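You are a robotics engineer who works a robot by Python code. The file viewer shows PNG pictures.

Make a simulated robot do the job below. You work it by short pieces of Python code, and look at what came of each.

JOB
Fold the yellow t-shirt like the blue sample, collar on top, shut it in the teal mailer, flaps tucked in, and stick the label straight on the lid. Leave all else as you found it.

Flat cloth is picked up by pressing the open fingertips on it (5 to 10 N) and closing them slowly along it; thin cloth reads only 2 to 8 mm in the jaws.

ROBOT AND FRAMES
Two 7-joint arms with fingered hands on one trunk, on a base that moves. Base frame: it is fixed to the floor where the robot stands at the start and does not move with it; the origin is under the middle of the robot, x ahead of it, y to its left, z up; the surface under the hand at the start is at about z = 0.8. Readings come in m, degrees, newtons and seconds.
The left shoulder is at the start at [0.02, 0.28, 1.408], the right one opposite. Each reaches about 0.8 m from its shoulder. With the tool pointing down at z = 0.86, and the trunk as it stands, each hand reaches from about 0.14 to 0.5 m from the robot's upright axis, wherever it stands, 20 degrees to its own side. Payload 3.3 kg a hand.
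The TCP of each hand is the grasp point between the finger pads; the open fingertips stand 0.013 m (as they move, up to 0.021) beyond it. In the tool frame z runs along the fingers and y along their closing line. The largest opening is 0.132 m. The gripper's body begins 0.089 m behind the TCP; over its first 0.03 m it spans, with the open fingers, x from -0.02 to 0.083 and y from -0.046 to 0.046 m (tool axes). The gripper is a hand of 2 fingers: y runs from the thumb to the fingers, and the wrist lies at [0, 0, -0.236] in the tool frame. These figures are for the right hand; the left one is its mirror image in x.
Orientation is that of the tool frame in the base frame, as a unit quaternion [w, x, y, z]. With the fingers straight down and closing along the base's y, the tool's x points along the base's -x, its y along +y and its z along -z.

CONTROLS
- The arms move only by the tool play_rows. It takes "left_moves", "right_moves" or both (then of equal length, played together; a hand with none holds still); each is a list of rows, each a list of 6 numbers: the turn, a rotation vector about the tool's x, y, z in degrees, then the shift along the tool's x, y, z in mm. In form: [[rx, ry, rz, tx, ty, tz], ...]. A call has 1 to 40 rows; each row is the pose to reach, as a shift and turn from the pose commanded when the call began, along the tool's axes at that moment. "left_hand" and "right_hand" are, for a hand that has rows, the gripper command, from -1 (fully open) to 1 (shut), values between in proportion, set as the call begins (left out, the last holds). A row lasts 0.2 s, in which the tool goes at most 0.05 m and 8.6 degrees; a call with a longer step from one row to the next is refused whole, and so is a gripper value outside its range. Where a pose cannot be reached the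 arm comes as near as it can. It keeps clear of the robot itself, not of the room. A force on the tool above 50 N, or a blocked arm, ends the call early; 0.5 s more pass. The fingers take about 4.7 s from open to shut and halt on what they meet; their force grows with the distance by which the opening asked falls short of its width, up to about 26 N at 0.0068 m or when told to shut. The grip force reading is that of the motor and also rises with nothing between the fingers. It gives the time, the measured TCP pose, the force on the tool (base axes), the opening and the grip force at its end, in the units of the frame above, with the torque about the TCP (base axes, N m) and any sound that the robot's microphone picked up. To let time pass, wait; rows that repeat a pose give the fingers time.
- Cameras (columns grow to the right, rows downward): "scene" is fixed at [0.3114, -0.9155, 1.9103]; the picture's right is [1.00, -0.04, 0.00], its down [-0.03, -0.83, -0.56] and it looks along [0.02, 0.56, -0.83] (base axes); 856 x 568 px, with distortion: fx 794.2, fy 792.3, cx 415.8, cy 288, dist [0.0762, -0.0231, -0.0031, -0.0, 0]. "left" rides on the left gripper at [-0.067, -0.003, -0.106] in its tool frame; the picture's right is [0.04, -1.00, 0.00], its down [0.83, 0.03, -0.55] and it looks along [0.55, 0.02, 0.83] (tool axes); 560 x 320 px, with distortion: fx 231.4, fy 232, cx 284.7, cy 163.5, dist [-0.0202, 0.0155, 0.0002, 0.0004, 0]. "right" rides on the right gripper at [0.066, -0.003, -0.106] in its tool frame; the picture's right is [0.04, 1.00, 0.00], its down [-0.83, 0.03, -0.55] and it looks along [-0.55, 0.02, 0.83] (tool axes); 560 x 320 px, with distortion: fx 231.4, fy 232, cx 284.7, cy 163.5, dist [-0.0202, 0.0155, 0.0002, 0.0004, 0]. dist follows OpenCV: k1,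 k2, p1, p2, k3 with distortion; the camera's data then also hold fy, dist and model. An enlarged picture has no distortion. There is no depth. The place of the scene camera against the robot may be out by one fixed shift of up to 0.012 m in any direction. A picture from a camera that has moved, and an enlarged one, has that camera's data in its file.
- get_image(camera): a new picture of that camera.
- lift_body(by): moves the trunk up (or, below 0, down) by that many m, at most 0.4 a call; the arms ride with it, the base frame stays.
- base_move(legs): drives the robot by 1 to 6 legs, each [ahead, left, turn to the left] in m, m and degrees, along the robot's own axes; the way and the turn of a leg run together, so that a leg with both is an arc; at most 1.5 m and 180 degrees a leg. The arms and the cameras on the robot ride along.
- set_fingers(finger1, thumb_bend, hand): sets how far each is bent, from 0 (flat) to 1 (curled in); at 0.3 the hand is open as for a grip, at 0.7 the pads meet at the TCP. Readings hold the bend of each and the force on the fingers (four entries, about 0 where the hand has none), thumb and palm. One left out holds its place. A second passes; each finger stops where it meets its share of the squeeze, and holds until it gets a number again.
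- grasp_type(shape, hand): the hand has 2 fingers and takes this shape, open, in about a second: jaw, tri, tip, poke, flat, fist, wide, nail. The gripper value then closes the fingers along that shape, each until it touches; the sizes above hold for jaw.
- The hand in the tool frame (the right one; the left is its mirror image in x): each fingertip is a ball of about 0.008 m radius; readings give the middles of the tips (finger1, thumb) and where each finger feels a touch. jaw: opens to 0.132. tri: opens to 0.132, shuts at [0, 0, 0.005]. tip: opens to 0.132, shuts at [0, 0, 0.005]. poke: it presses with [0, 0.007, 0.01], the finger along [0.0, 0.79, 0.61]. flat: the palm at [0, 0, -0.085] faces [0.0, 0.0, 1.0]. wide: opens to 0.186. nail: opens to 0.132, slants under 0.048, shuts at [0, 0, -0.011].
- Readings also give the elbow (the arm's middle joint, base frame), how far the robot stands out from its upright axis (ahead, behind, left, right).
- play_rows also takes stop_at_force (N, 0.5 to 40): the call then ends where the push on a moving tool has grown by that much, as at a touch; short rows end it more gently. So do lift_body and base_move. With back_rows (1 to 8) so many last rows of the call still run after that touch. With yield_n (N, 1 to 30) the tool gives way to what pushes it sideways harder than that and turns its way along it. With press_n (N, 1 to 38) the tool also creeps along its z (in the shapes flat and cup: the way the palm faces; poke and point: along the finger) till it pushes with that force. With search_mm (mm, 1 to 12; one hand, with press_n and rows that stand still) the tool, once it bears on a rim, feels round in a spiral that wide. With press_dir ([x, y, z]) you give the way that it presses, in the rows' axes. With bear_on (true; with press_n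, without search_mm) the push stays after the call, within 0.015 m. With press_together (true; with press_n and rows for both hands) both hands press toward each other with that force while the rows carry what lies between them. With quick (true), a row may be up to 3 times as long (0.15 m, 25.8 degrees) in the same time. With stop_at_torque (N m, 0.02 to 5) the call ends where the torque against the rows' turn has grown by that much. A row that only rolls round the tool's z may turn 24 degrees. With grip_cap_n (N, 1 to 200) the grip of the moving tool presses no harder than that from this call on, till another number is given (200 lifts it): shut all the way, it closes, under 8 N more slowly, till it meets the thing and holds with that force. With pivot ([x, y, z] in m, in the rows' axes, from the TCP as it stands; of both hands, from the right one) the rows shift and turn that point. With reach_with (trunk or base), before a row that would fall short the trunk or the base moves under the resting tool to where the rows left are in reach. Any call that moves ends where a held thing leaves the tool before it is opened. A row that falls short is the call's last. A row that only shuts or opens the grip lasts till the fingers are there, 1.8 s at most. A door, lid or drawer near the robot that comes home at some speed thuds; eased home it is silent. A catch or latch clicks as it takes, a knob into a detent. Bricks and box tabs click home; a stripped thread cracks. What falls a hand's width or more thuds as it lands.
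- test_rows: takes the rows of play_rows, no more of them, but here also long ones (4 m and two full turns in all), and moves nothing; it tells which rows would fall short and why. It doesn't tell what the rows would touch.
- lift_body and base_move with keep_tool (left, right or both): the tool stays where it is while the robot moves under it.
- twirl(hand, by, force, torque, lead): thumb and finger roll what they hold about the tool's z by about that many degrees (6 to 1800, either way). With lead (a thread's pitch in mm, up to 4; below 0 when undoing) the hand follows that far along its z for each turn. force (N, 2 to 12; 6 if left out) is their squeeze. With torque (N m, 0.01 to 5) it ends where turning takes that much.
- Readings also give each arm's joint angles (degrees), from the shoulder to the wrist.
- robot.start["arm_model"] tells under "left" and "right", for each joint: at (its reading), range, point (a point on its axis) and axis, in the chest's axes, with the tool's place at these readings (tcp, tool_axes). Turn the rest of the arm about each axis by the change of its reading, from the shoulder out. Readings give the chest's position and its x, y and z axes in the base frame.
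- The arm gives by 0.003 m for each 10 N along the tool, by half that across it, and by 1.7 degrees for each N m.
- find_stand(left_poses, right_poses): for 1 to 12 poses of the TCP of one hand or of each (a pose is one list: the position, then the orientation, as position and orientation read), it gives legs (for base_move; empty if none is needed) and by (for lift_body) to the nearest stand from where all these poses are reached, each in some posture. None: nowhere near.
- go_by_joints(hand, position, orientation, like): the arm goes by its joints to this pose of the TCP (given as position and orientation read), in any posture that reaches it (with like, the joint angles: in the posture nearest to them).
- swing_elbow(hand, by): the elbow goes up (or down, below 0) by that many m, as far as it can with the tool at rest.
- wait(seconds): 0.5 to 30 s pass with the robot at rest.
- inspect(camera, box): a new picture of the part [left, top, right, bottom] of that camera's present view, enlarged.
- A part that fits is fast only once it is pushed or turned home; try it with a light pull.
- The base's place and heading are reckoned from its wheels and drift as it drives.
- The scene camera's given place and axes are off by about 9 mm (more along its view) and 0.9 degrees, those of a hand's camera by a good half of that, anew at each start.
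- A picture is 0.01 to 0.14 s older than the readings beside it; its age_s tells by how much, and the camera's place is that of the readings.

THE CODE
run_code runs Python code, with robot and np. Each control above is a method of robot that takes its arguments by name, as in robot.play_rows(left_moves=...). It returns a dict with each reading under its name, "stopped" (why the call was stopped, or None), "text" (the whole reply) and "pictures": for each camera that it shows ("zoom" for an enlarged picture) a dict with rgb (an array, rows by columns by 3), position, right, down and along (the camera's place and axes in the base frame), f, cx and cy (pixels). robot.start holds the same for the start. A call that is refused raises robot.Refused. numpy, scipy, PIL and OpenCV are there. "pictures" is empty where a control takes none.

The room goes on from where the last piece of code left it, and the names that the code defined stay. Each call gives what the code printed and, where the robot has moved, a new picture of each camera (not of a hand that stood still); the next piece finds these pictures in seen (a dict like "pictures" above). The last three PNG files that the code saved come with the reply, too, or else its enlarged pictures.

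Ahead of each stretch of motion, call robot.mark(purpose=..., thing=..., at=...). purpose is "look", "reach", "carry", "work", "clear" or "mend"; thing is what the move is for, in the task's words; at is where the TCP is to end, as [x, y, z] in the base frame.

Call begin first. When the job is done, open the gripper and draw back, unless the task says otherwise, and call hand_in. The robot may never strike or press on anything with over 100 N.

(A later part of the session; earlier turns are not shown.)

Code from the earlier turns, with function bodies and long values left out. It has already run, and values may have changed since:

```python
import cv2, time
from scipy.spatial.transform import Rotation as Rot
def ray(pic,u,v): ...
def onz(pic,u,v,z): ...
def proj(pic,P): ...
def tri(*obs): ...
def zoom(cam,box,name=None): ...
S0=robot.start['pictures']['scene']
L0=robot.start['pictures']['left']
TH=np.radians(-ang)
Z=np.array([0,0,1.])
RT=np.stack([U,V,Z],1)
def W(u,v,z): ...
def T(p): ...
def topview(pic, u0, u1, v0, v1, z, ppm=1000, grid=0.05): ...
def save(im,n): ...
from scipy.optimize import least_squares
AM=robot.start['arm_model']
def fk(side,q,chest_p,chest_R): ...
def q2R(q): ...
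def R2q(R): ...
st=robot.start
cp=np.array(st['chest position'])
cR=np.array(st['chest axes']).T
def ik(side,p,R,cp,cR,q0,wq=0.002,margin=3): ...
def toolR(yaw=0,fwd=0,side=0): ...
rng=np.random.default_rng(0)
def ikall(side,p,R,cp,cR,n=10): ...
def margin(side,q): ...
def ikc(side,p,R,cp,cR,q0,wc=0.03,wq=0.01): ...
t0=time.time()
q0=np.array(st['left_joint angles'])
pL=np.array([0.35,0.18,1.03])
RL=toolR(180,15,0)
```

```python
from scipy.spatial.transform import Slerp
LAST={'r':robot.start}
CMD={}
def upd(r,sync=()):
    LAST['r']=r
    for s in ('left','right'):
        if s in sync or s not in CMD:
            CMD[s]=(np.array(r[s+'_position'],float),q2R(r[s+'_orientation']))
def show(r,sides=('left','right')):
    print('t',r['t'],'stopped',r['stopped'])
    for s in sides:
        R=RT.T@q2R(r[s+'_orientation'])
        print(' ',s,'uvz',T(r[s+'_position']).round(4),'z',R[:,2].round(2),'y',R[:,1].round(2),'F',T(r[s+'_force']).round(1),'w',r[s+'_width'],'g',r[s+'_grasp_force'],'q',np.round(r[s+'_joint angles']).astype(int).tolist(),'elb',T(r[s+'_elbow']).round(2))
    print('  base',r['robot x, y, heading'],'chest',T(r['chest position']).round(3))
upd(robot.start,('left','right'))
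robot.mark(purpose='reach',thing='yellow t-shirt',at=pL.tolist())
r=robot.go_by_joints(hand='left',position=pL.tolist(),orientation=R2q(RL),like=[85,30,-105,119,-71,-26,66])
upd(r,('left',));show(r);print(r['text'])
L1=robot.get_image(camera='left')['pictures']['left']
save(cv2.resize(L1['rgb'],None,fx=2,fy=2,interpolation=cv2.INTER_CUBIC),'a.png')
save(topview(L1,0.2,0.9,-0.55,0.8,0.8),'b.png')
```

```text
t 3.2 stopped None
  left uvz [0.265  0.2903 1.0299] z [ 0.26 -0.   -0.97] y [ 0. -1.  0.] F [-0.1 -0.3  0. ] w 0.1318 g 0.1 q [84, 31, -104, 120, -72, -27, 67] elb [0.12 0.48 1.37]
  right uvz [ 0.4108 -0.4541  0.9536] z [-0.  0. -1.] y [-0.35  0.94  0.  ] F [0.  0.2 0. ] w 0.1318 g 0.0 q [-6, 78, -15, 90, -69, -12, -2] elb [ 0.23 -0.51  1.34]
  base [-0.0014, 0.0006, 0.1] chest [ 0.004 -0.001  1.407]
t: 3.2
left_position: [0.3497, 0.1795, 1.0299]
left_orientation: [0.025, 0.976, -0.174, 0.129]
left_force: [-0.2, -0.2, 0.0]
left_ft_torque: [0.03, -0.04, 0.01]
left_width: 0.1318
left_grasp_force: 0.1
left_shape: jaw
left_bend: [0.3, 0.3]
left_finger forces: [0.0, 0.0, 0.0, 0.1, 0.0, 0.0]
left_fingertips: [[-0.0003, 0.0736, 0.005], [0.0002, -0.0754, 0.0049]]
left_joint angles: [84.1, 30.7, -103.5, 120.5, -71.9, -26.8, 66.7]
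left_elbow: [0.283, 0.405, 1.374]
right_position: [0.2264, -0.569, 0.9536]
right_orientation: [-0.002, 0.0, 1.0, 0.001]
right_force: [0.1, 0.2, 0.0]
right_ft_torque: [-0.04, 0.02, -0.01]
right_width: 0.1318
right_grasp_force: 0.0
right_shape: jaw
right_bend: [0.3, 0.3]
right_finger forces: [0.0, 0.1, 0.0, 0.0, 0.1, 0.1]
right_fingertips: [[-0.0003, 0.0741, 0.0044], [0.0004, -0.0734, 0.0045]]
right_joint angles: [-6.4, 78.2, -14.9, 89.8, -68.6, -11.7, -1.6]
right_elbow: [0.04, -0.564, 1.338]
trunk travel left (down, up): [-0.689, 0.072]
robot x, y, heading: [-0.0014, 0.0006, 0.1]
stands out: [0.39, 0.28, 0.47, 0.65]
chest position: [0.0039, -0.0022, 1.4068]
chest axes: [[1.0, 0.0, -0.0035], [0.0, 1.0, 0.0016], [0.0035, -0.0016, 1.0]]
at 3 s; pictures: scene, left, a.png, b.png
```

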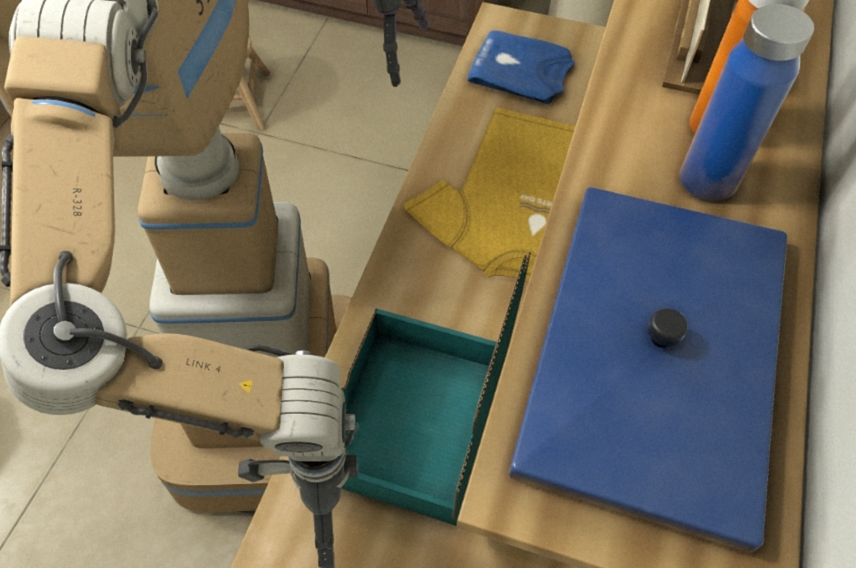

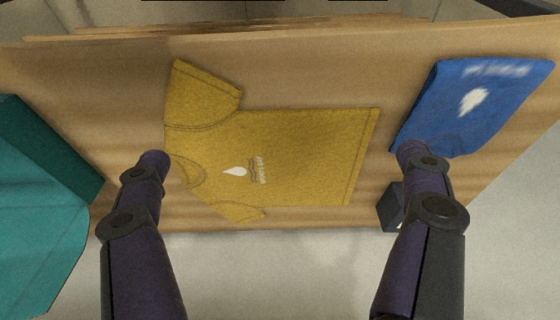

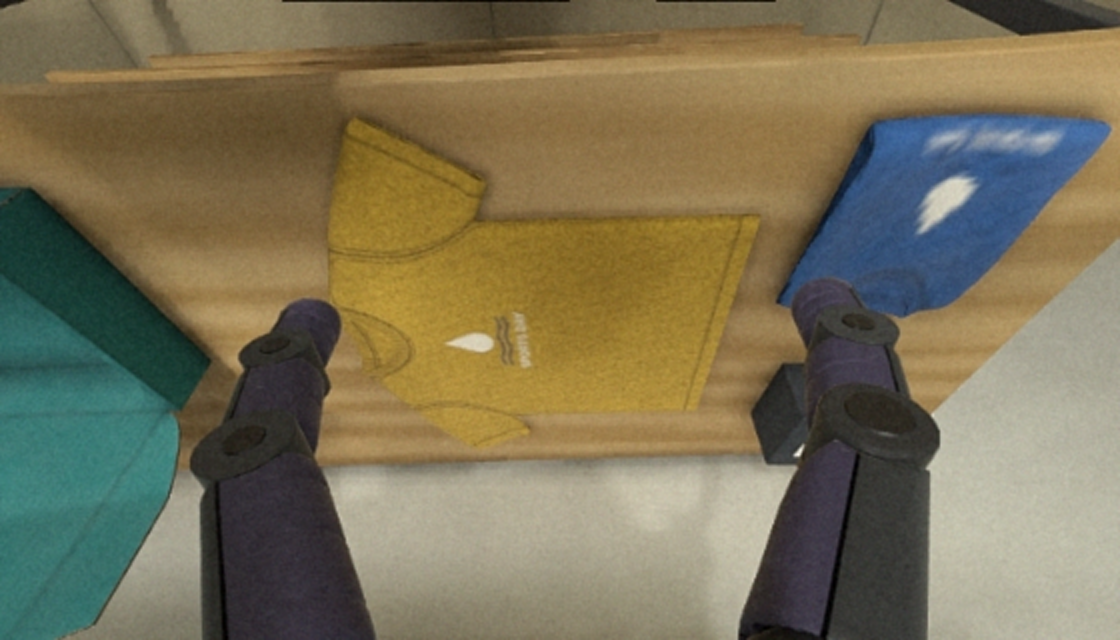

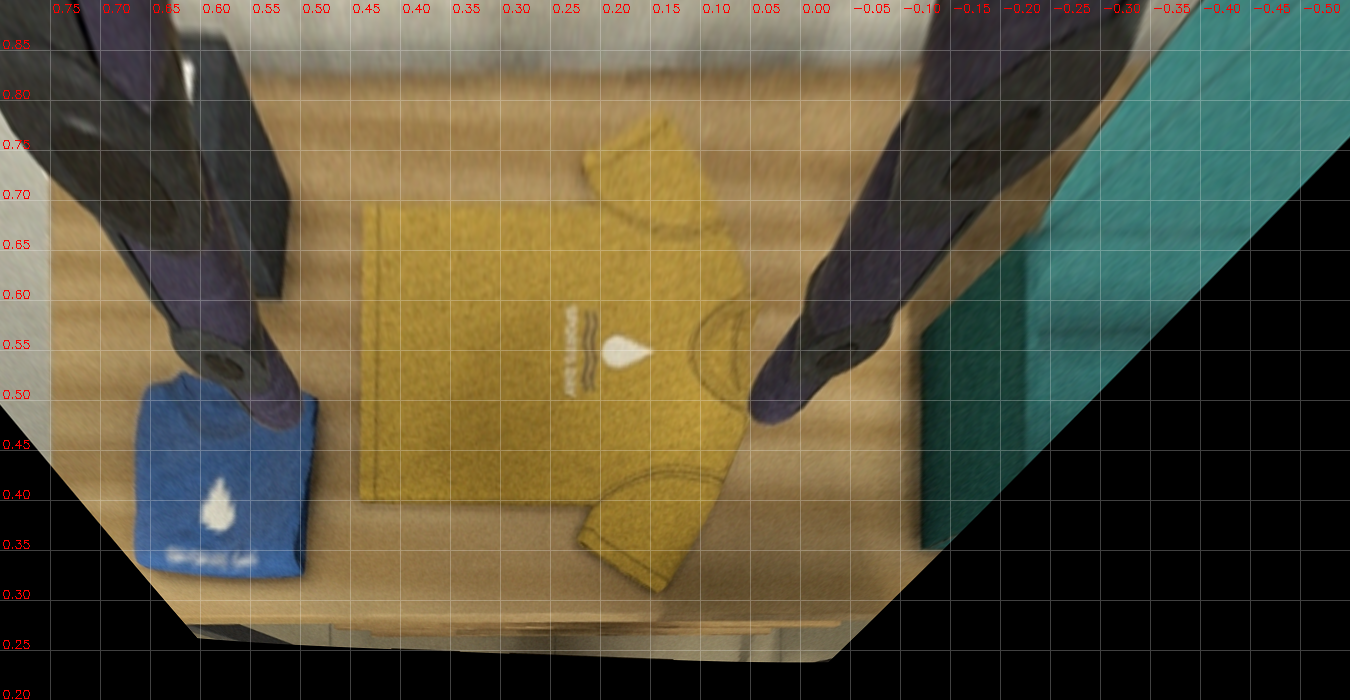

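```python
za=zoom('left',[0,0,200,100],'a.png');zb=zoom('left',[180,0,380,100]);zc=zoom('left',[360,0,560,100])
zd=zoom('left',[350,160,450,250])
save(np.vstack([np.hstack([za['rgb'],zb['rgb']]),np.hstack([zc['rgb'],zd['rgb']])]),'a.png')
z=zoom('scene',[240,240,420,440],'b.png')
```

```text
at 3 s; pictures: a.png, b.png
```

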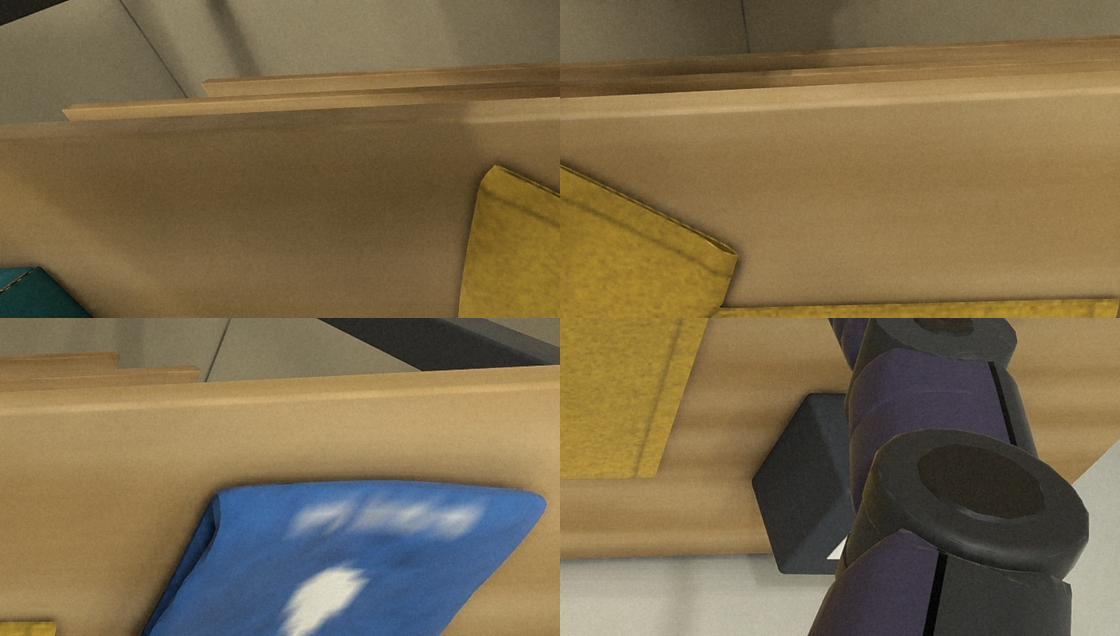

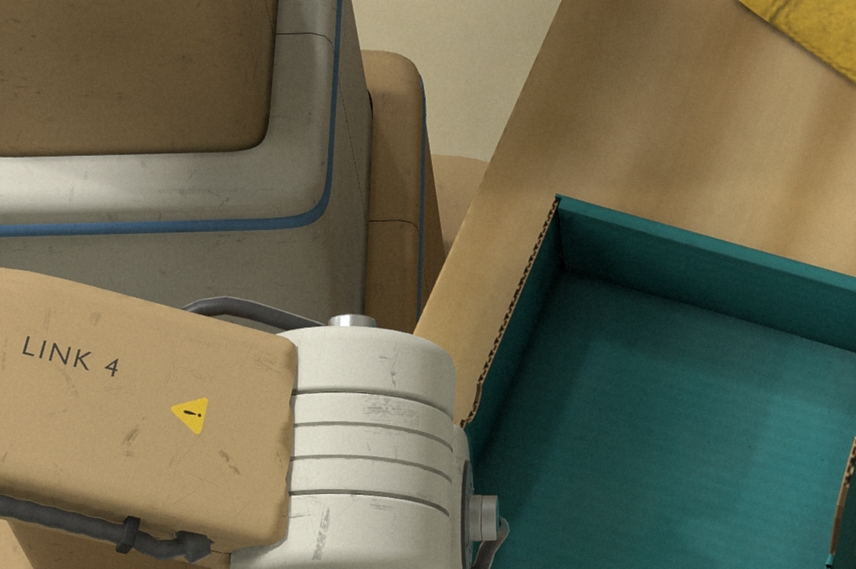

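```python
print(T(L1['position']))
for nm,(a,b) in dict(b1=((za,64,110),(zc,201,369-318)),b2=((za,202,83),(zc,117,354-318))).items():
    o,d1=ray(*a);_,d2=ray(*b)
    for z in (0.7,0.6,0.5,0.4,0.3,0.2,0.1):
        p1=T(onz(*a,z));p2=T(onz(*b,z));print(nm,z,p1.round(3),p2.round(3),'mid',round((p1[1]+p2[1])/2,3))
for z in (0.6,0.4,0.2,0.0):print('leg',T(onz(zc,322,1,z)),T(onz(zc,424,52,z)),T(onz(zc,470,1,z)),T(onz(za,1,25,z)))
# base outline
for z in (0.2,0.25,0.3):
    print(z,[onz(S0,*p,z).round(3) for p in ((335,296),(350,297),(155,470),(180,497))],[onz(L0,*p,z).round(3) for p in ((250,43),(234,60))])
```

```text
[0.1732 0.2921 1.1139]
b1 0.7 [ 0.309 -0.144  0.7  ] [0.304 0.522 0.7  ] mid 0.189
b1 0.6 [ 0.341 -0.25   0.6  ] [0.335 0.578 0.6  ] mid 0.164
b1 0.5 [ 0.374 -0.355  0.5  ] [0.367 0.634 0.5  ] mid 0.139
b1 0.4 [ 0.407 -0.46   0.4  ] [0.398 0.689 0.4  ] mid 0.115
b1 0.3 [ 0.439 -0.566  0.3  ] [0.43  0.745 0.3  ] mid 0.09
b1 0.2 [ 0.472 -0.671  0.2  ] [0.462 0.801 0.2  ] mid 0.065
b1 0.1 [ 0.505 -0.776  0.1  ] [0.493 0.856 0.1  ] mid 0.04
b2 0.7 [ 0.298 -0.053  0.7  ] [0.295 0.473 0.7  ] mid 0.21
b2 0.6 [ 0.328 -0.136  0.6  ] [0.324 0.516 0.6  ] mid 0.19
b2 0.5 [ 0.358 -0.22   0.5  ] [0.353 0.56  0.5  ] mid 0.17
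b2 0.4 [ 0.388 -0.303  0.4  ] [0.383 0.604 0.4  ] mid 0.15
b2 0.3 [ 0.418 -0.386  0.3  ] [0.412 0.647 0.3  ] mid 0.13
b2 0.2 [ 0.448 -0.47   0.2  ] [0.441 0.691 0.2  ] mid 0.111
b2 0.1 [ 0.478 -0.553  0.1  ] [0.471 0.735 0.1  ] mid 0.091
leg [0.3088 0.6456 0.6   ] [0.3421 0.7344 0.6   ] [0.3126 0.7442 0.6   ] [ 0.288  -0.2447  0.6   ]
leg [0.3615 0.7832 0.4   ] [0.4078 0.9065 0.4   ] [0.3668 0.9202 0.4   ] [ 0.3327 -0.4536  0.4   ]
leg [0.4143 0.9208 0.2   ] [0.4735 1.0787 0.2   ] [0.4211 1.0962 0.2   ] [ 0.3774 -0.6625  0.2   ]
leg [0.467  1.0584 0.    ] [0.5392 1.2508 0.    ] [0.4753 1.2721 0.    ] [ 0.422  -0.8714  0.    ]
0.2 [array([0.148, 0.228, 0.2  ]), array([0.187, 0.223, 0.2  ]), array([-0.243, -0.225,  0.2  ]), array([-0.18, -0.29,  0.2 ])] [array([0.256, 0.172, 0.2  ]), array([0.205, 0.236, 0.2  ])]
0.25 [array([0.153, 0.194, 0.25 ]), array([0.191, 0.19 , 0.25 ]), array([-0.227, -0.245,  0.25 ]), array([-0.166, -0.308,  0.25 ])] [array([0.261, 0.165, 0.25 ]), array([0.213, 0.225, 0.25 ])]
0.3 [array([0.158, 0.161, 0.3  ]), array([0.194, 0.157, 0.3  ]), array([-0.211, -0.265,  0.3  ]), array([-0.151, -0.326,  0.3  ])] [array([0.266, 0.158, 0.3  ]), array([0.221, 0.214, 0.3  ])]
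at 3 s; pictures: none, as the robot has not moved
```

```python
def base_to(u,v,head=None,**kw):
    x,y,h=LAST['r']['robot x, y, heading']
    head=np.degrees(TH) if head is None else head
    d=W(u,v,0)[:2]-np.array([x,y]);th=np.radians(head-h)
    a=-np.radians(h)-th/2
    k=1 if abs(th)<1e-6 else (th/2)/np.sin(th/2)
    leg=[k*(np.cos(a)*d[0]-np.sin(a)*d[1]),k*(np.sin(a)*d[0]+np.cos(a)*d[1]),np.degrees(th)]
    leg=[round(float(t),4) for t in leg];print('leg',leg)
    r=robot.base_move(legs=[leg],**kw);upd(r,('left','right'));show(r);return r
robot.mark(purpose='reach',thing='yellow t-shirt',at=W(0.39,0.42,1.03).tolist())
r=base_to(0.04,0.24)
P=r['pictures'];print(P.keys())
L2=robot.get_image(camera='left')['pictures']['left'];R2=robot.get_image(camera='right')['pictures']['right'];S2=robot.get_image(camera='scene')['pictures']['scene']
save(topview(L2,0.2,0.9,-0.4,0.8,0.8),'a.png')
save(topview(R2,0.2,0.9,-0.6,0.6,0.8),'b.png')
```

```text
leg [0.0841, 0.2299, -20.5349]
t 5.6 stopped None
  left uvz [0.3897 0.4206 1.03  ] z [ 0.24 -0.09 -0.97] y [-0.34 -0.94 -0.  ] F [-0.1 -0.9  0.5] w 0.1318 g 0.0 q [84, 30, -104, 120, -72, -27, 67] elb [0.32 0.64 1.37]
  right uvz [ 0.2721 -0.3287  0.9535] z [-0.  0. -1.] y [-0.01  1.    0.  ] F [ 0.1  0.  -0.2] w 0.1318 g 0.1 q [-6, 78, -15, 90, -69, -12, -2] elb [ 0.09 -0.32  1.34]
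  base [0.1193, 0.206, -20.2] chest [0.045 0.236 1.407]
dict_keys([])
at 6 s; pictures: scene, right, left, a.png, b.png
```

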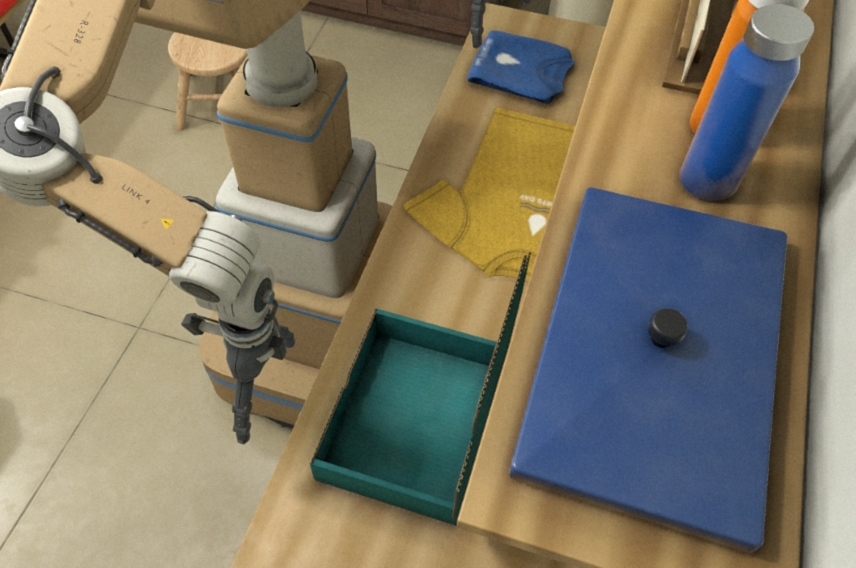

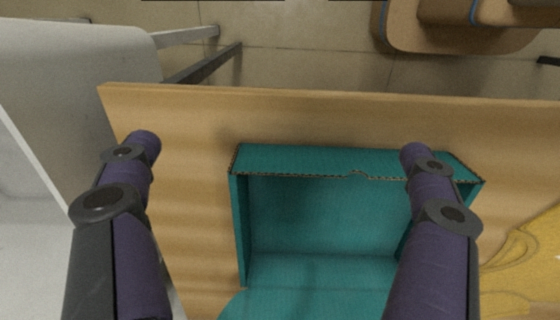

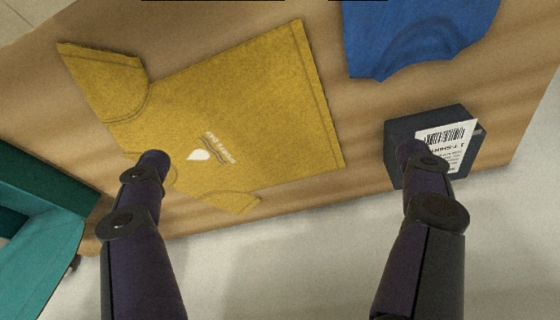

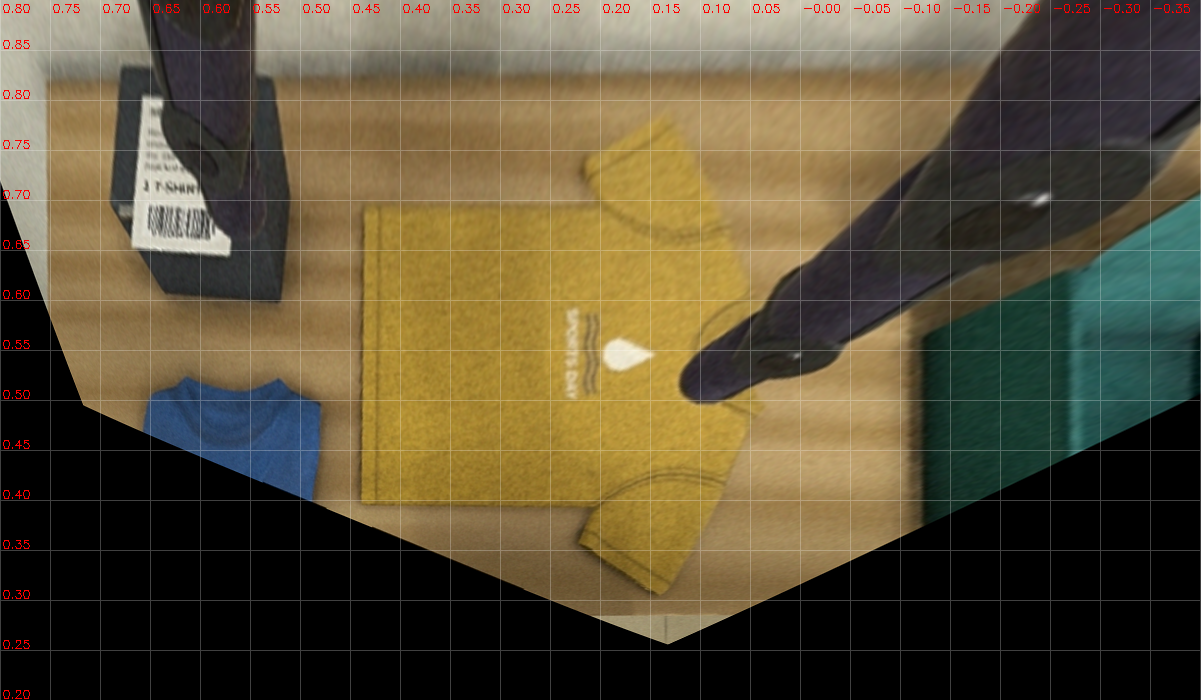

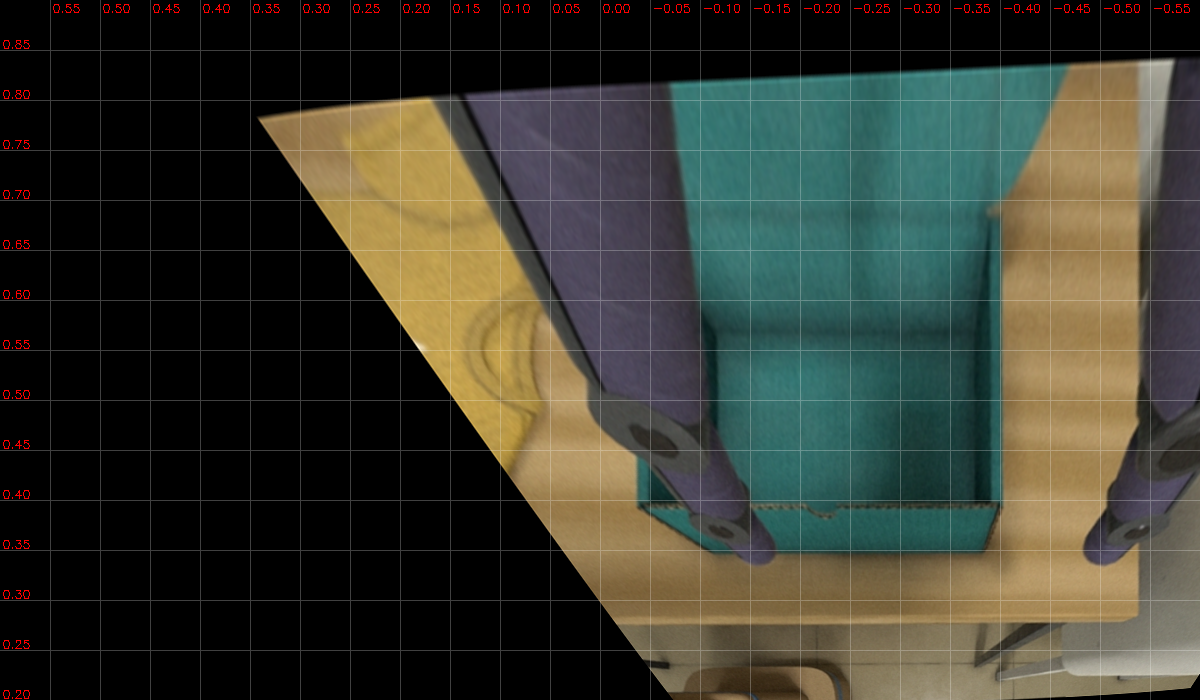

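```python
ZL2a=zoom('left',[370,85,510,200]);ZL2b=zoom('left',[330,0,520,110]);ZR2a=zoom('right',[200,120,500,320]);ZL2c=zoom('left',[0,150,140,320])
save(np.vstack([np.hstack([ZL2a['rgb'],ZL2b['rgb']]),np.hstack([ZR2a['rgb'],ZL2c['rgb']])]),'a.png')
ZS2=zoom('scene',[300,240,560,540],'b.png')
ZS2s=zoom('scene',[460,20,590,110])
save(np.hstack([topview(L1,0.28,0.56,0.44,0.72,0.815,2000,0.02),topview(S2,0.28,0.56,0.44,0.72,0.815,2000,0.02)]),'c.png')
```

```text
at 6 s; pictures: a.png, b.png, c.png
```

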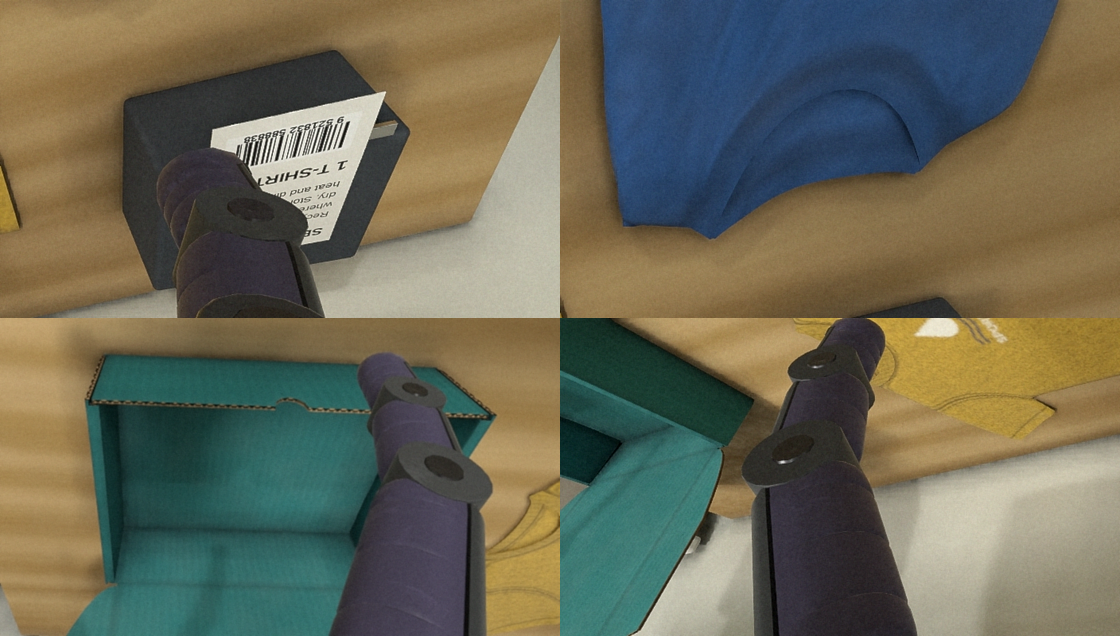

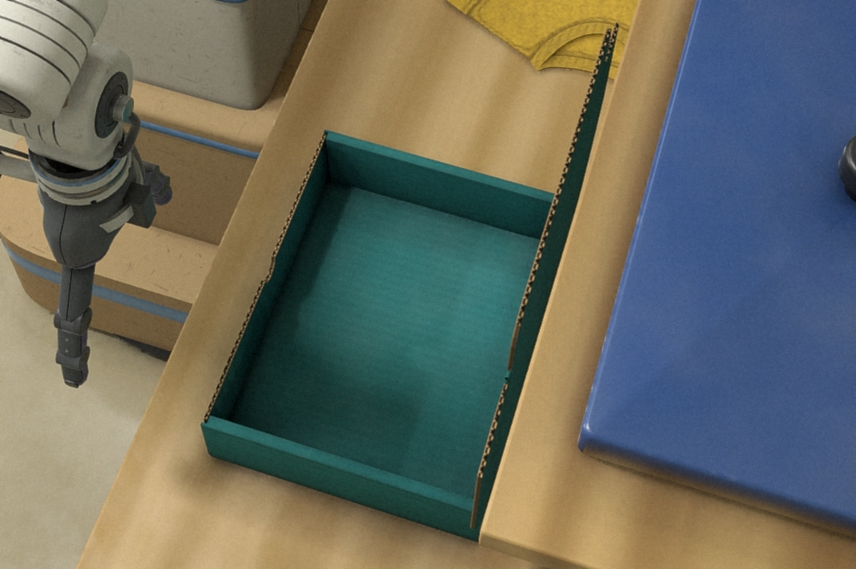

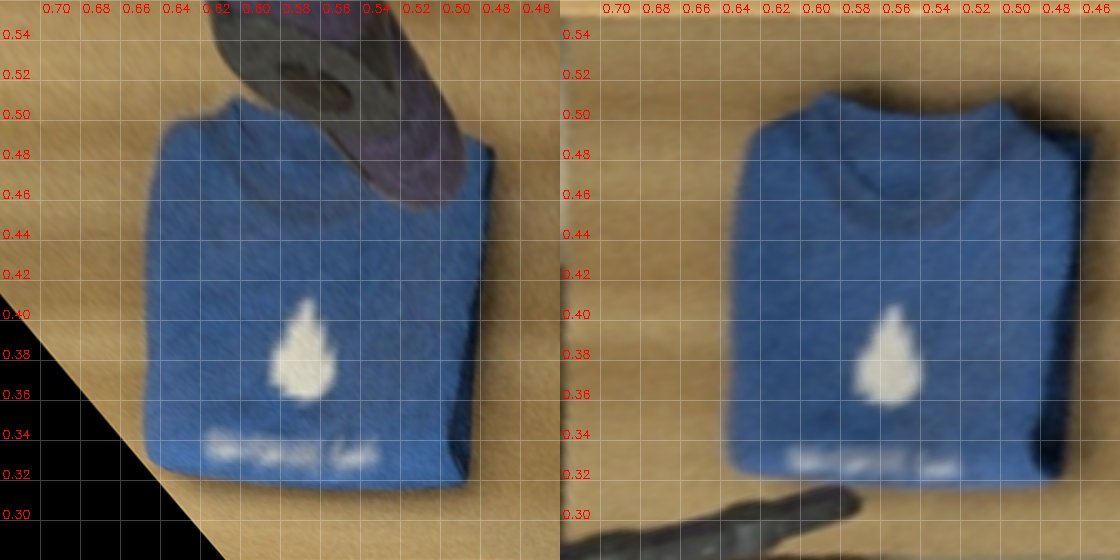

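```python
from scipy.interpolate import PchipInterpolator
from scipy.spatial.transform import RotationSpline
def G(w): return float(np.clip(1-2*w/0.132,-1,1))
def ease(n,k=0.25):
    # trapezoid speed profile, n samples ending at 1
    t=np.linspace(0,1,1001);v=np.minimum(1,np.minimum(t,1-t)/k+0.15) if k>0 else np.ones_like(t)
    s=np.r_[0,np.cumsum((v[1:]+v[:-1])/2)];s/=s[-1]
    return np.interp(np.arange(1,n+1)/n,t,s)
def path(side,wps,n,ts=None,k=0.25,start=None):
    P=[start or CMD[side]]+[(np.array(p,float),R) for p,R in wps]
    if ts is None:
        d=[max(np.linalg.norm(P[i+1][0]-P[i][0])/0.05,np.degrees(Rot.from_matrix(P[i][1].T@P[i+1][1]).magnitude())/8.6,1e-3) for i in range(len(P)-1)]
        ts=np.r_[0,np.cumsum(d)]/sum(d)
    else: ts=np.r_[0,ts]/ts[-1]
    s=np.clip(ease(n,k),0,1)
    pos=PchipInterpolator(ts,np.array([p for p,_ in P]))(s)
    Rs=Slerp(ts,Rot.from_matrix(np.array([R for _,R in P])))(s).as_matrix()
    return list(zip(pos,Rs))
def torows(side,poses):
    p0,R0=CMD[side]
    return [[round(float(x),3) for x in np.r_[np.degrees(Rot.from_matrix(R0.T@R).as_rotvec()),R0.T@(p-p0)*1000]] for p,R in poses]
def steps(side,poses):
    P=[CMD[side]]+list(poses)
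    return max(np.linalg.norm(P[i+1][0]-P[i][0]) for i in range(len(poses))).round(4),round(max(np.degrees(Rot.from_matrix(P[i][1].T@P[i+1][1]).magnitude()) for i in range(len(poses))),1)
def test(left=None,right=None):
    kw={}
    if left is not None: kw['left_moves']=torows('left',left);print('L steps',steps('left',left))
    if right is not None: kw['right_moves']=torows('right',right);print('R steps',steps('right',right))
    r=robot.test_rows(**kw);print(r['text']);return r
def play(left=None,right=None,gl=None,gr=None,quiet=False,**kw):
    sides=[]
    if left is not None: kw['left_moves']=torows('left',left);sides.append('left')
    if right is not None: kw['right_moves']=torows('right',right);sides.append('right')
    if gl is not None: kw['left_hand']=gl
    if gr is not None: kw['right_hand']=gr
    r=robot.play_rows(**kw)
    LAST['r']=r
    for s,P in (('left',left),('right',right)):
        if P is None: continue
        pm,Rm=np.array(r[s+'_position'],float),q2R(r[s+'_orientation'])
        err=np.linalg.norm(pm-P[-1][0]);ea=np.degrees(Rot.from_matrix(Rm.T@P[-1][1]).magnitude())
        if r['stopped'] or 'press_n' in kw or 'yield_n' in kw or err>0.006 or ea>3:
            CMD[s]=(pm,Rm)
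            if not quiet: print('  resync',s,round(err,4),round(ea,1))
        else: CMD[s]=(np.array(P[-1][0]),P[-1][1])
    if not quiet: show(r,sides)
    return r
def chest():
    r=LAST['r'];return np.array(r['chest position']),np.array(r['chest axes']).T
def simpath(side,poses,every=2,q=None,dz=0):
    c,R=chest();c=c+Z*dz;q=np.array(LAST['r'][side+'_joint angles'],float) if q is None else q
    for i,(p,Rr) in enumerate(poses):
        q,e,a=ikc(side,p,Rr,c,R,q)
        if i%every==every-1 or i==len(poses)-1:
            pts=fk(side,q,c,R)[2];print('  ',i,T(p).round(3),np.round(q).astype(int),'err %.3f %.1f'%(e,a),'elb',T(pts[3]).round(2),'j5',T(pts[4]).round(2))
    return q
def pic(c): return robot.get_image(camera=c)['pictures'][c]
UA=0.463
pr=path('right',[(W(0.37,-0.06,0.99),toolR(55)),(W(UA,0.092,1.0),toolR(90))],16)
pl=path('left',[(W(UA,0.418,1.0),toolR(90))],16)
test(pl,pr);simpath('right',pr,4);simpath('left',pl,4)
```

```text
L steps (np.float64(0.006), np.float64(5.5))
R steps (np.float64(0.0365), np.float64(6.8))
every row is in reach
left fingertips at the last pose, as now bent (base frame): [[0.511, 0.256, 0.995], [0.65, 0.204, 0.995]]
right fingertips at the last pose, as now bent (base frame): [[0.396, -0.048, 0.997], [0.534, -0.1, 0.997]]
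   3 [ 0.297 -0.238  0.968] [ 37  77 -61 105 -70 -16   4] err 0.000 0.0 elb [ 0.13 -0.32  1.35] j5 [ 0.31 -0.26  1.27]
   7 [ 0.349 -0.105  0.986] [  88   53 -119  113  -62  -12   12] err 0.000 0.0 elb [ 0.26 -0.26  1.39] j5 [ 0.36 -0.11  1.29]
   11 [0.413 0.018 0.996] [  93   25 -122   98  -59   -2    0] err 0.000 0.0 elb [ 0.34 -0.14  1.41] j5 [0.42 0.02 1.3 ]
   15 [0.463 0.092 1.   ] [  92    7 -122   76  -59    9  -19] err 0.000 0.0 elb [ 0.36 -0.05  1.4 ] j5 [0.45 0.1  1.31]
   3 [0.404 0.42  1.024] [  94   26 -118  114  -58  -17   50] err 0.000 0.0 elb [0.33 0.63 1.41] j5 [0.37 0.45 1.32]
   7 [0.426 0.419 1.015] [  95   22 -120  102  -55   -7   22] err 0.000 0.0 elb [0.34 0.61 1.42] j5 [0.4  0.45 1.32]
   11 [0.449 0.419 1.006] [  94   16 -122   88  -56    3   -4] err 0.000 0.0 elb [0.35 0.58 1.41] j5 [0.43 0.43 1.31]
   15 [0.463 0.418 1.   ] [  92   11 -122   78  -59    8  -22] err 0.000 0.0 elb [0.35 0.56 1.4 ] j5 [0.45 0.41 1.31]
at 6 s; pictures: scene
```

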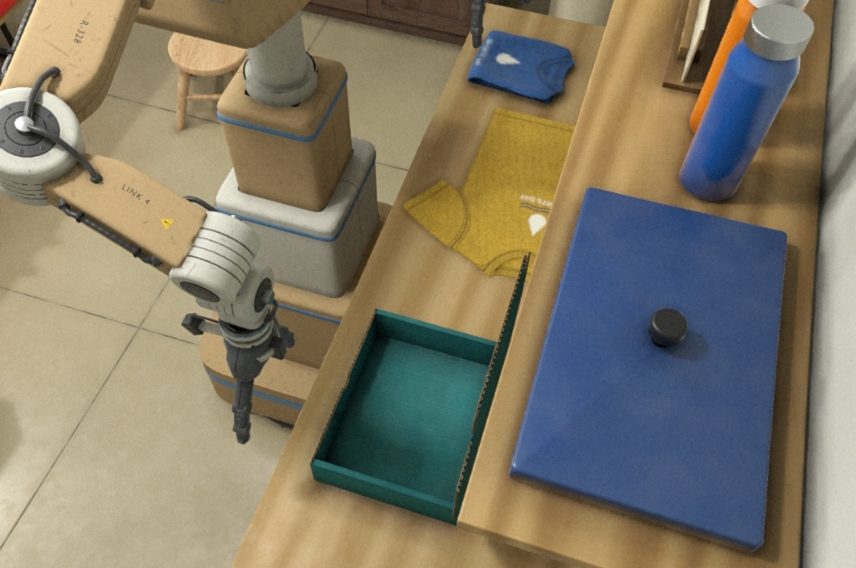

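```python
robot.mark(purpose='reach',thing='yellow t-shirt',at=W(UA,0.092,0.863).tolist())
r=play(pl,pr,G(0.05),G(0.05))
print(r['left_fingertips'],r['right_fingertips'],r['left_bend'])
L3=pic('left');R3=pic('right');S3=pic('scene')
ZR3=zoom('right',[150,150,420,320]);ZL3=zoom('left',[150,150,420,320])
r=robot.lift_body(by=-0.135);upd(r,('left','right'));show(r)
L4=pic('left');R4=pic('right');S4=pic('scene')
save(np.vstack([np.hstack([L3['rgb'],R3['rgb']]),np.hstack([ZL3['rgb'],ZR3['rgb']])]),'a.png')
save(np.vstack([topview(L3,0.26,0.8,-0.1,0.6,0.8),topview(R3,0.26,0.8,-0.1,0.6,0.8)]),'b.png')
```

```text
t 10.1 stopped None
  left uvz [0.4636 0.4184 1.0002] z [ 0. -0. -1.] y [-1. -0. -0.] F [ 0.  -0.1 -0.1] w 0.0503 g 0.1 q [89, 14, -114, 78, -66, 3, -25] elb [0.35 0.57 1.39]
  right uvz [0.4617 0.0929 1.002 ] z [ 0.  0. -1.] y [-1. -0. -0.] F [0.1 0.1 0. ] w 0.0491 g 0.1 q [87, 10, -110, 76, -69, 1, -23] elb [ 0.35 -0.07  1.38]
  base [0.1193, 0.2059, -20.2] chest [0.048 0.239 1.407]
[[-0.0002, 0.0329, 0.005], [-0.0005, -0.0331, 0.005]] [[-0.0006, 0.0315, 0.0054], [0.0, -0.0336, 0.0055]] [0.55, 0.55]
t 12.5 stopped None
  left uvz [0.4633 0.4187 0.866 ] z [ 0. -0. -1.] y [-1. -0. -0.] F [-0.  -0.2 -0.1] w 0.0503 g 0.0 q [82, 16, -99, 75, -76, -6, -31] elb [0.34 0.58 1.22]
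  right uvz [0.4616 0.0929 0.8674] z [ 0. -0. -1.] y [-1. -0. -0.] F [ 0.   0.2 -0.1] w 0.0491 g 0.0 q [81, 12, -97, 74, -78, -7, -28] elb [ 0.35 -0.07  1.22]
  base [0.1193, 0.2059, -20.2] chest [0.049 0.239 1.273]
at 13 s; pictures: scene, right, left, a.png, b.png
```

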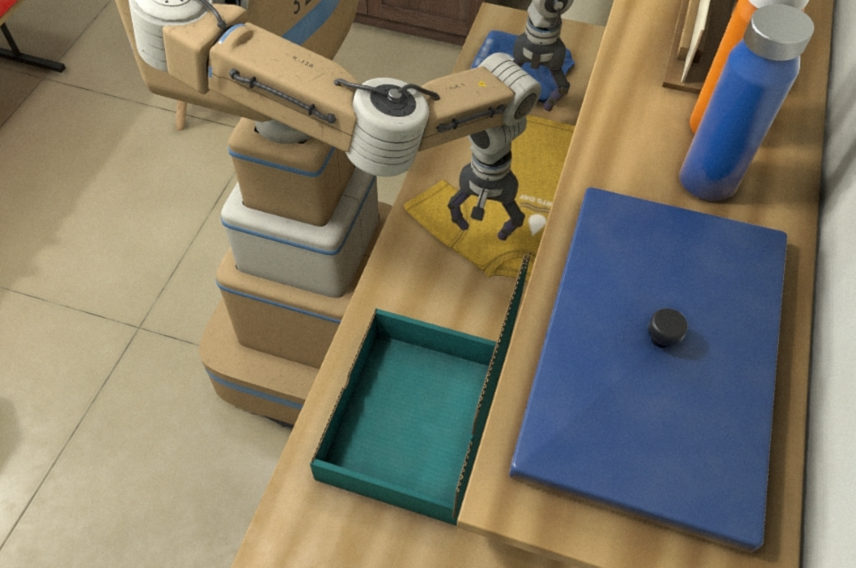

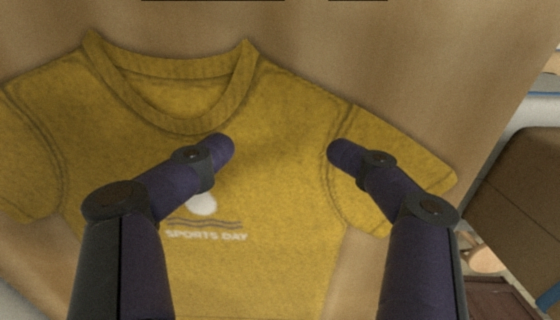

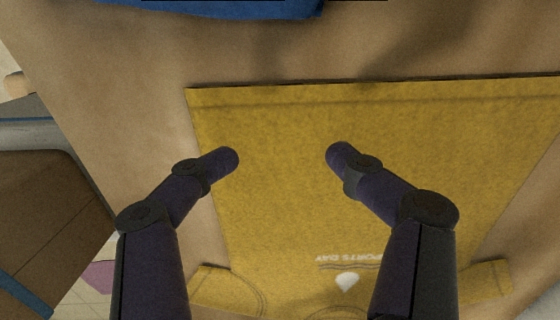

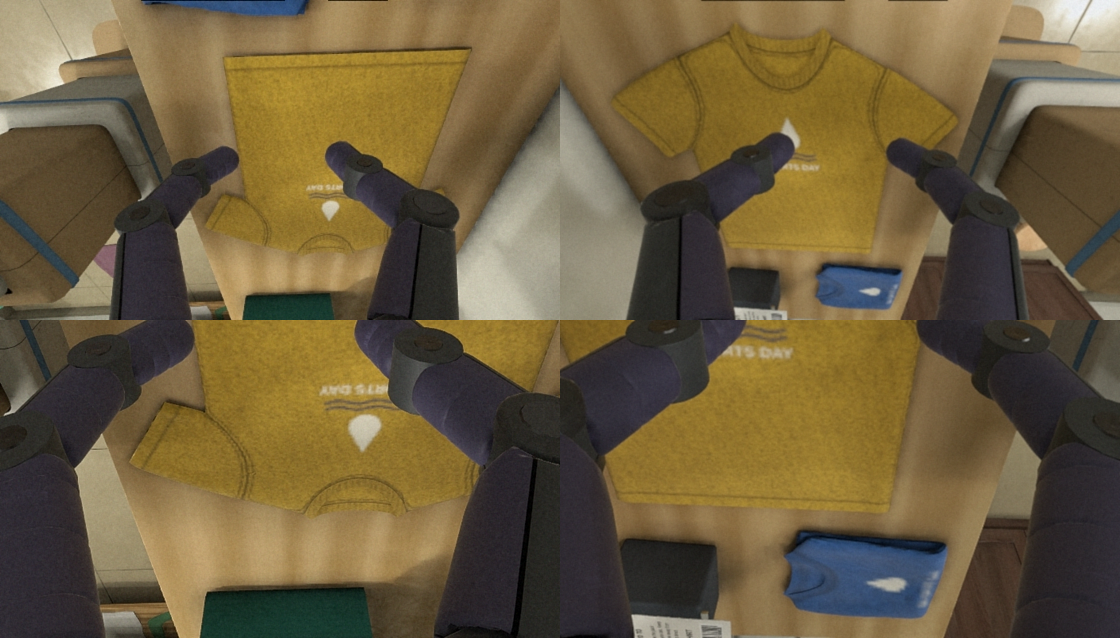

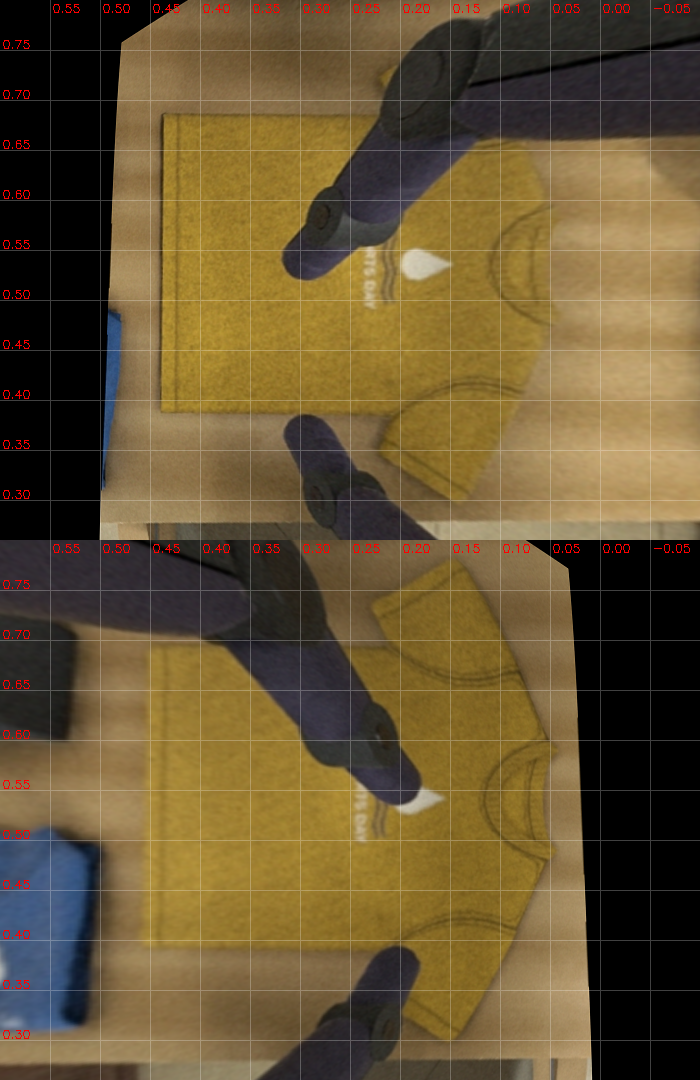

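```python
def mk(im,u1,v1,ppm,pts,col=(255,0,0)):
    for u,v in pts: cv2.circle(im,(int((v1-v)*ppm),int((u1-u)*ppm)),int(0.008*ppm),col,1)
    return im
a=mk(topview(L4,0.36,0.64,0.24,0.5,0.803,2000,0.02),0.64,0.5,2000,[(0.459-0.033,0.418),(0.459+0.033,0.418)])
b=mk(topview(R4,0.36,0.64,0.0,0.26,0.803,2000,0.02),0.64,0.26,2000,[(0.459-0.033,0.097),(0.459+0.033,0.097)])
save(np.hstack([a,b]),'a.png')
# where do the fingertips project vs. seen
for nm,P,s in (('L',L4,'left'),('R',R4,'right')):
    rr=LAST['r'];tp=np.array(rr[s+'_position'])+np.array(rr[s+'_fingertips'])@q2R(rr[s+'_orientation']).T
    print(nm,proj(P,tp))
ZL4=zoom('left',[190,110,390,200]);ZR4=zoom('right',[190,110,390,200])
o=[]
for P,s in ((ZL4,'left'),(ZR4,'right')):
    rr=LAST['r'];tp=np.array(rr[s+'_position'])+np.array(rr[s+'_fingertips'])@q2R(rr[s+'_orientation']).T
    im=P['rgb'].copy()
    for t,x in zip(tp,proj(P,tp)):
        cv2.circle(im,(int(x[0]),int(x[1])),int(0.008*P['f']/np.linalg.norm(t-P['position'])),(255,0,0),1)
    o.append(im)
save(np.hstack(o),'b.png')
```

```text
L [[226.1018 153.9999]
 [345.3539 149.4597]]
R [[340.8689 156.092 ]
 [225.1494 151.1202]]
at 13 s; pictures: a.png, b.png
```

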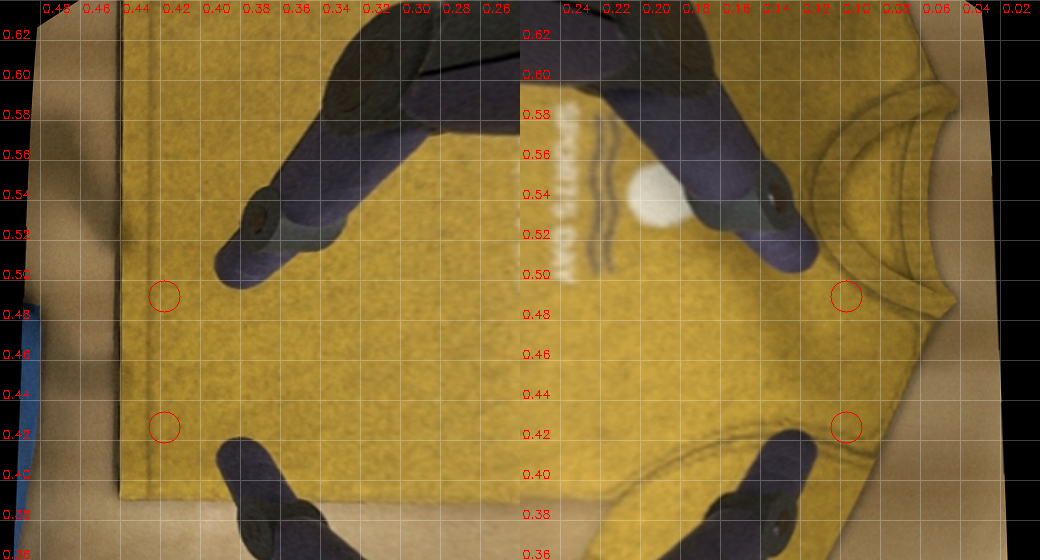

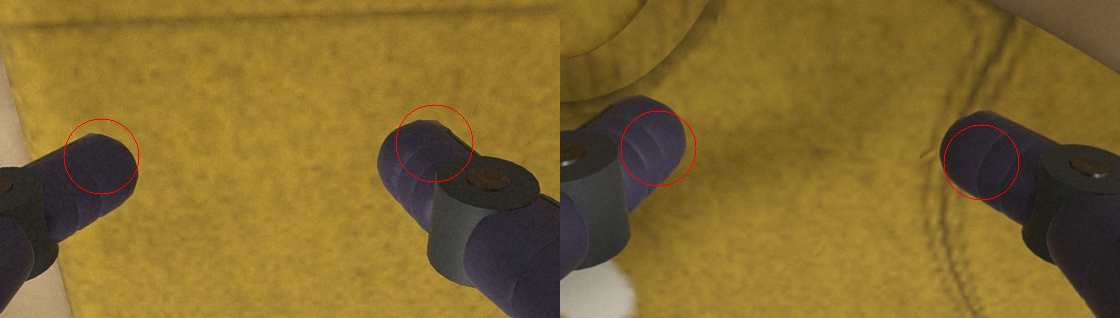

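```python
UA=0.460;VR=0.097;VL=0.418
robot.mark(purpose='reach',thing='yellow t-shirt',at=W(UA,VR,0.815).tolist())
r=play(path('left',[(W(UA,VL,0.826),toolR(90))],4),path('right',[(W(UA,VR,0.826),toolR(90))],4))
r=play([CMD['left']]*6,[CMD['right']]*6,press_n=7)
print(r['text'])
```

```text
t 13.7 stopped None
  left uvz [0.46   0.4176 0.8245] z [-0. -0. -1.] y [-1. -0.  0.] F [-0.3 -0.4 -0.1] w 0.0503 g 0.1 q [79, 14, -105, 72, -69, -5, -32] elb [0.34 0.57 1.21]
  right uvz [0.4599 0.0971 0.8253] z [ 0. -0. -1.] y [-1. -0. -0.] F [-0.1 -0.   0.2] w 0.0491 g 0.1 q [78, 9, -103, 68, -71, -6, -30] elb [ 0.35 -0.06  1.2 ]
  base [0.1193, 0.2059, -20.2] chest [0.049 0.239 1.271]
  resync left 0.0109 0.2
  resync right 0.0107 0.1
t 15.4 stopped None
  left uvz [0.46   0.4175 0.8151] z [ 0. -0. -1.] y [-1. -0. -0.] F [-0.8 -0.2  9.2] w 0.0511 g 0.0 q [78, 14, -106, 69, -68, -5, -34] elb [0.34 0.56 1.2 ]
  right uvz [0.4599 0.097  0.8153] z [ 0.  0. -1.] y [-1. -0. -0.] F [-0.2 -0.7  6.5] w 0.0503 g 0.0 q [77, 8, -104, 66, -70, -6, -32] elb [ 0.35 -0.06  1.2 ]
  base [0.1192, 0.2059, -20.2] chest [0.048 0.239 1.271]
t: 15.4
left_position: [0.5768, 0.2306, 0.8151]
left_orientation: [-0.001, -0.571, 0.821, -0.001]
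left_force: [-0.8, 0.1, 9.2]
left_mean force: [-0.26, -0.21, 2.64]
left_ft_torque: [0.11, 0.08, 0.01]
left_width: 0.0511
left_grasp_force: 0.0
left_shape: jaw
left_bend: [0.55, 0.55]
left_finger forces: [0.0, 0.0, 0.1, 0.0, 0.1, 0.0]
left_fingertips: [[-0.0002, 0.0329, 0.005], [-0.0004, -0.033, 0.0045]]
left_joint angles: [77.8, 13.5, -105.9, 69.3, -67.8, -5.2, -33.8]
left_elbow: [0.516, 0.408, 1.2]
right_position: [0.4648, -0.0697, 0.8153]
right_orientation: [0.001, -0.571, 0.821, 0.0]
right_force: [-0.4, -0.6, 6.5]
right_mean force: [-0.07, -0.06, 2.09]
right_ft_torque: [0.01, 0.05, -0.02]
right_width: 0.0503
right_grasp_force: 0.0
right_shape: jaw
right_bend: [0.55, 0.55]
right_finger forces: [0.1, 0.1, 0.0, 0.0, 0.0, 0.1]
right_fingertips: [[0.0001, 0.0332, 0.0052], [0.0006, -0.0334, 0.0048]]
right_joint angles: [76.7, 8.5, -104.1, 66.0, -69.6, -6.3, -31.5]
right_elbow: [0.306, -0.173, 1.195]
left joints allow a turn about the tool's z of: [160.0, -220.0]
right joints allow a turn about the tool's z of: [220.0, -160.0]
trunk travel left (down, up): [-0.554, 0.207]
robot x, y, heading: [0.1192, 0.2059, -20.2]
stands out: [0.49, 0.28, 0.39, 0.37]
chest position: [0.1278, 0.2069, 1.2713]
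chest axes: [[0.9398, -0.3416, -0.0133], [0.3416, 0.9398, 0.0], [0.0125, -0.0046, 0.9999]]
at 16 s; pictures: scene, right, left
```

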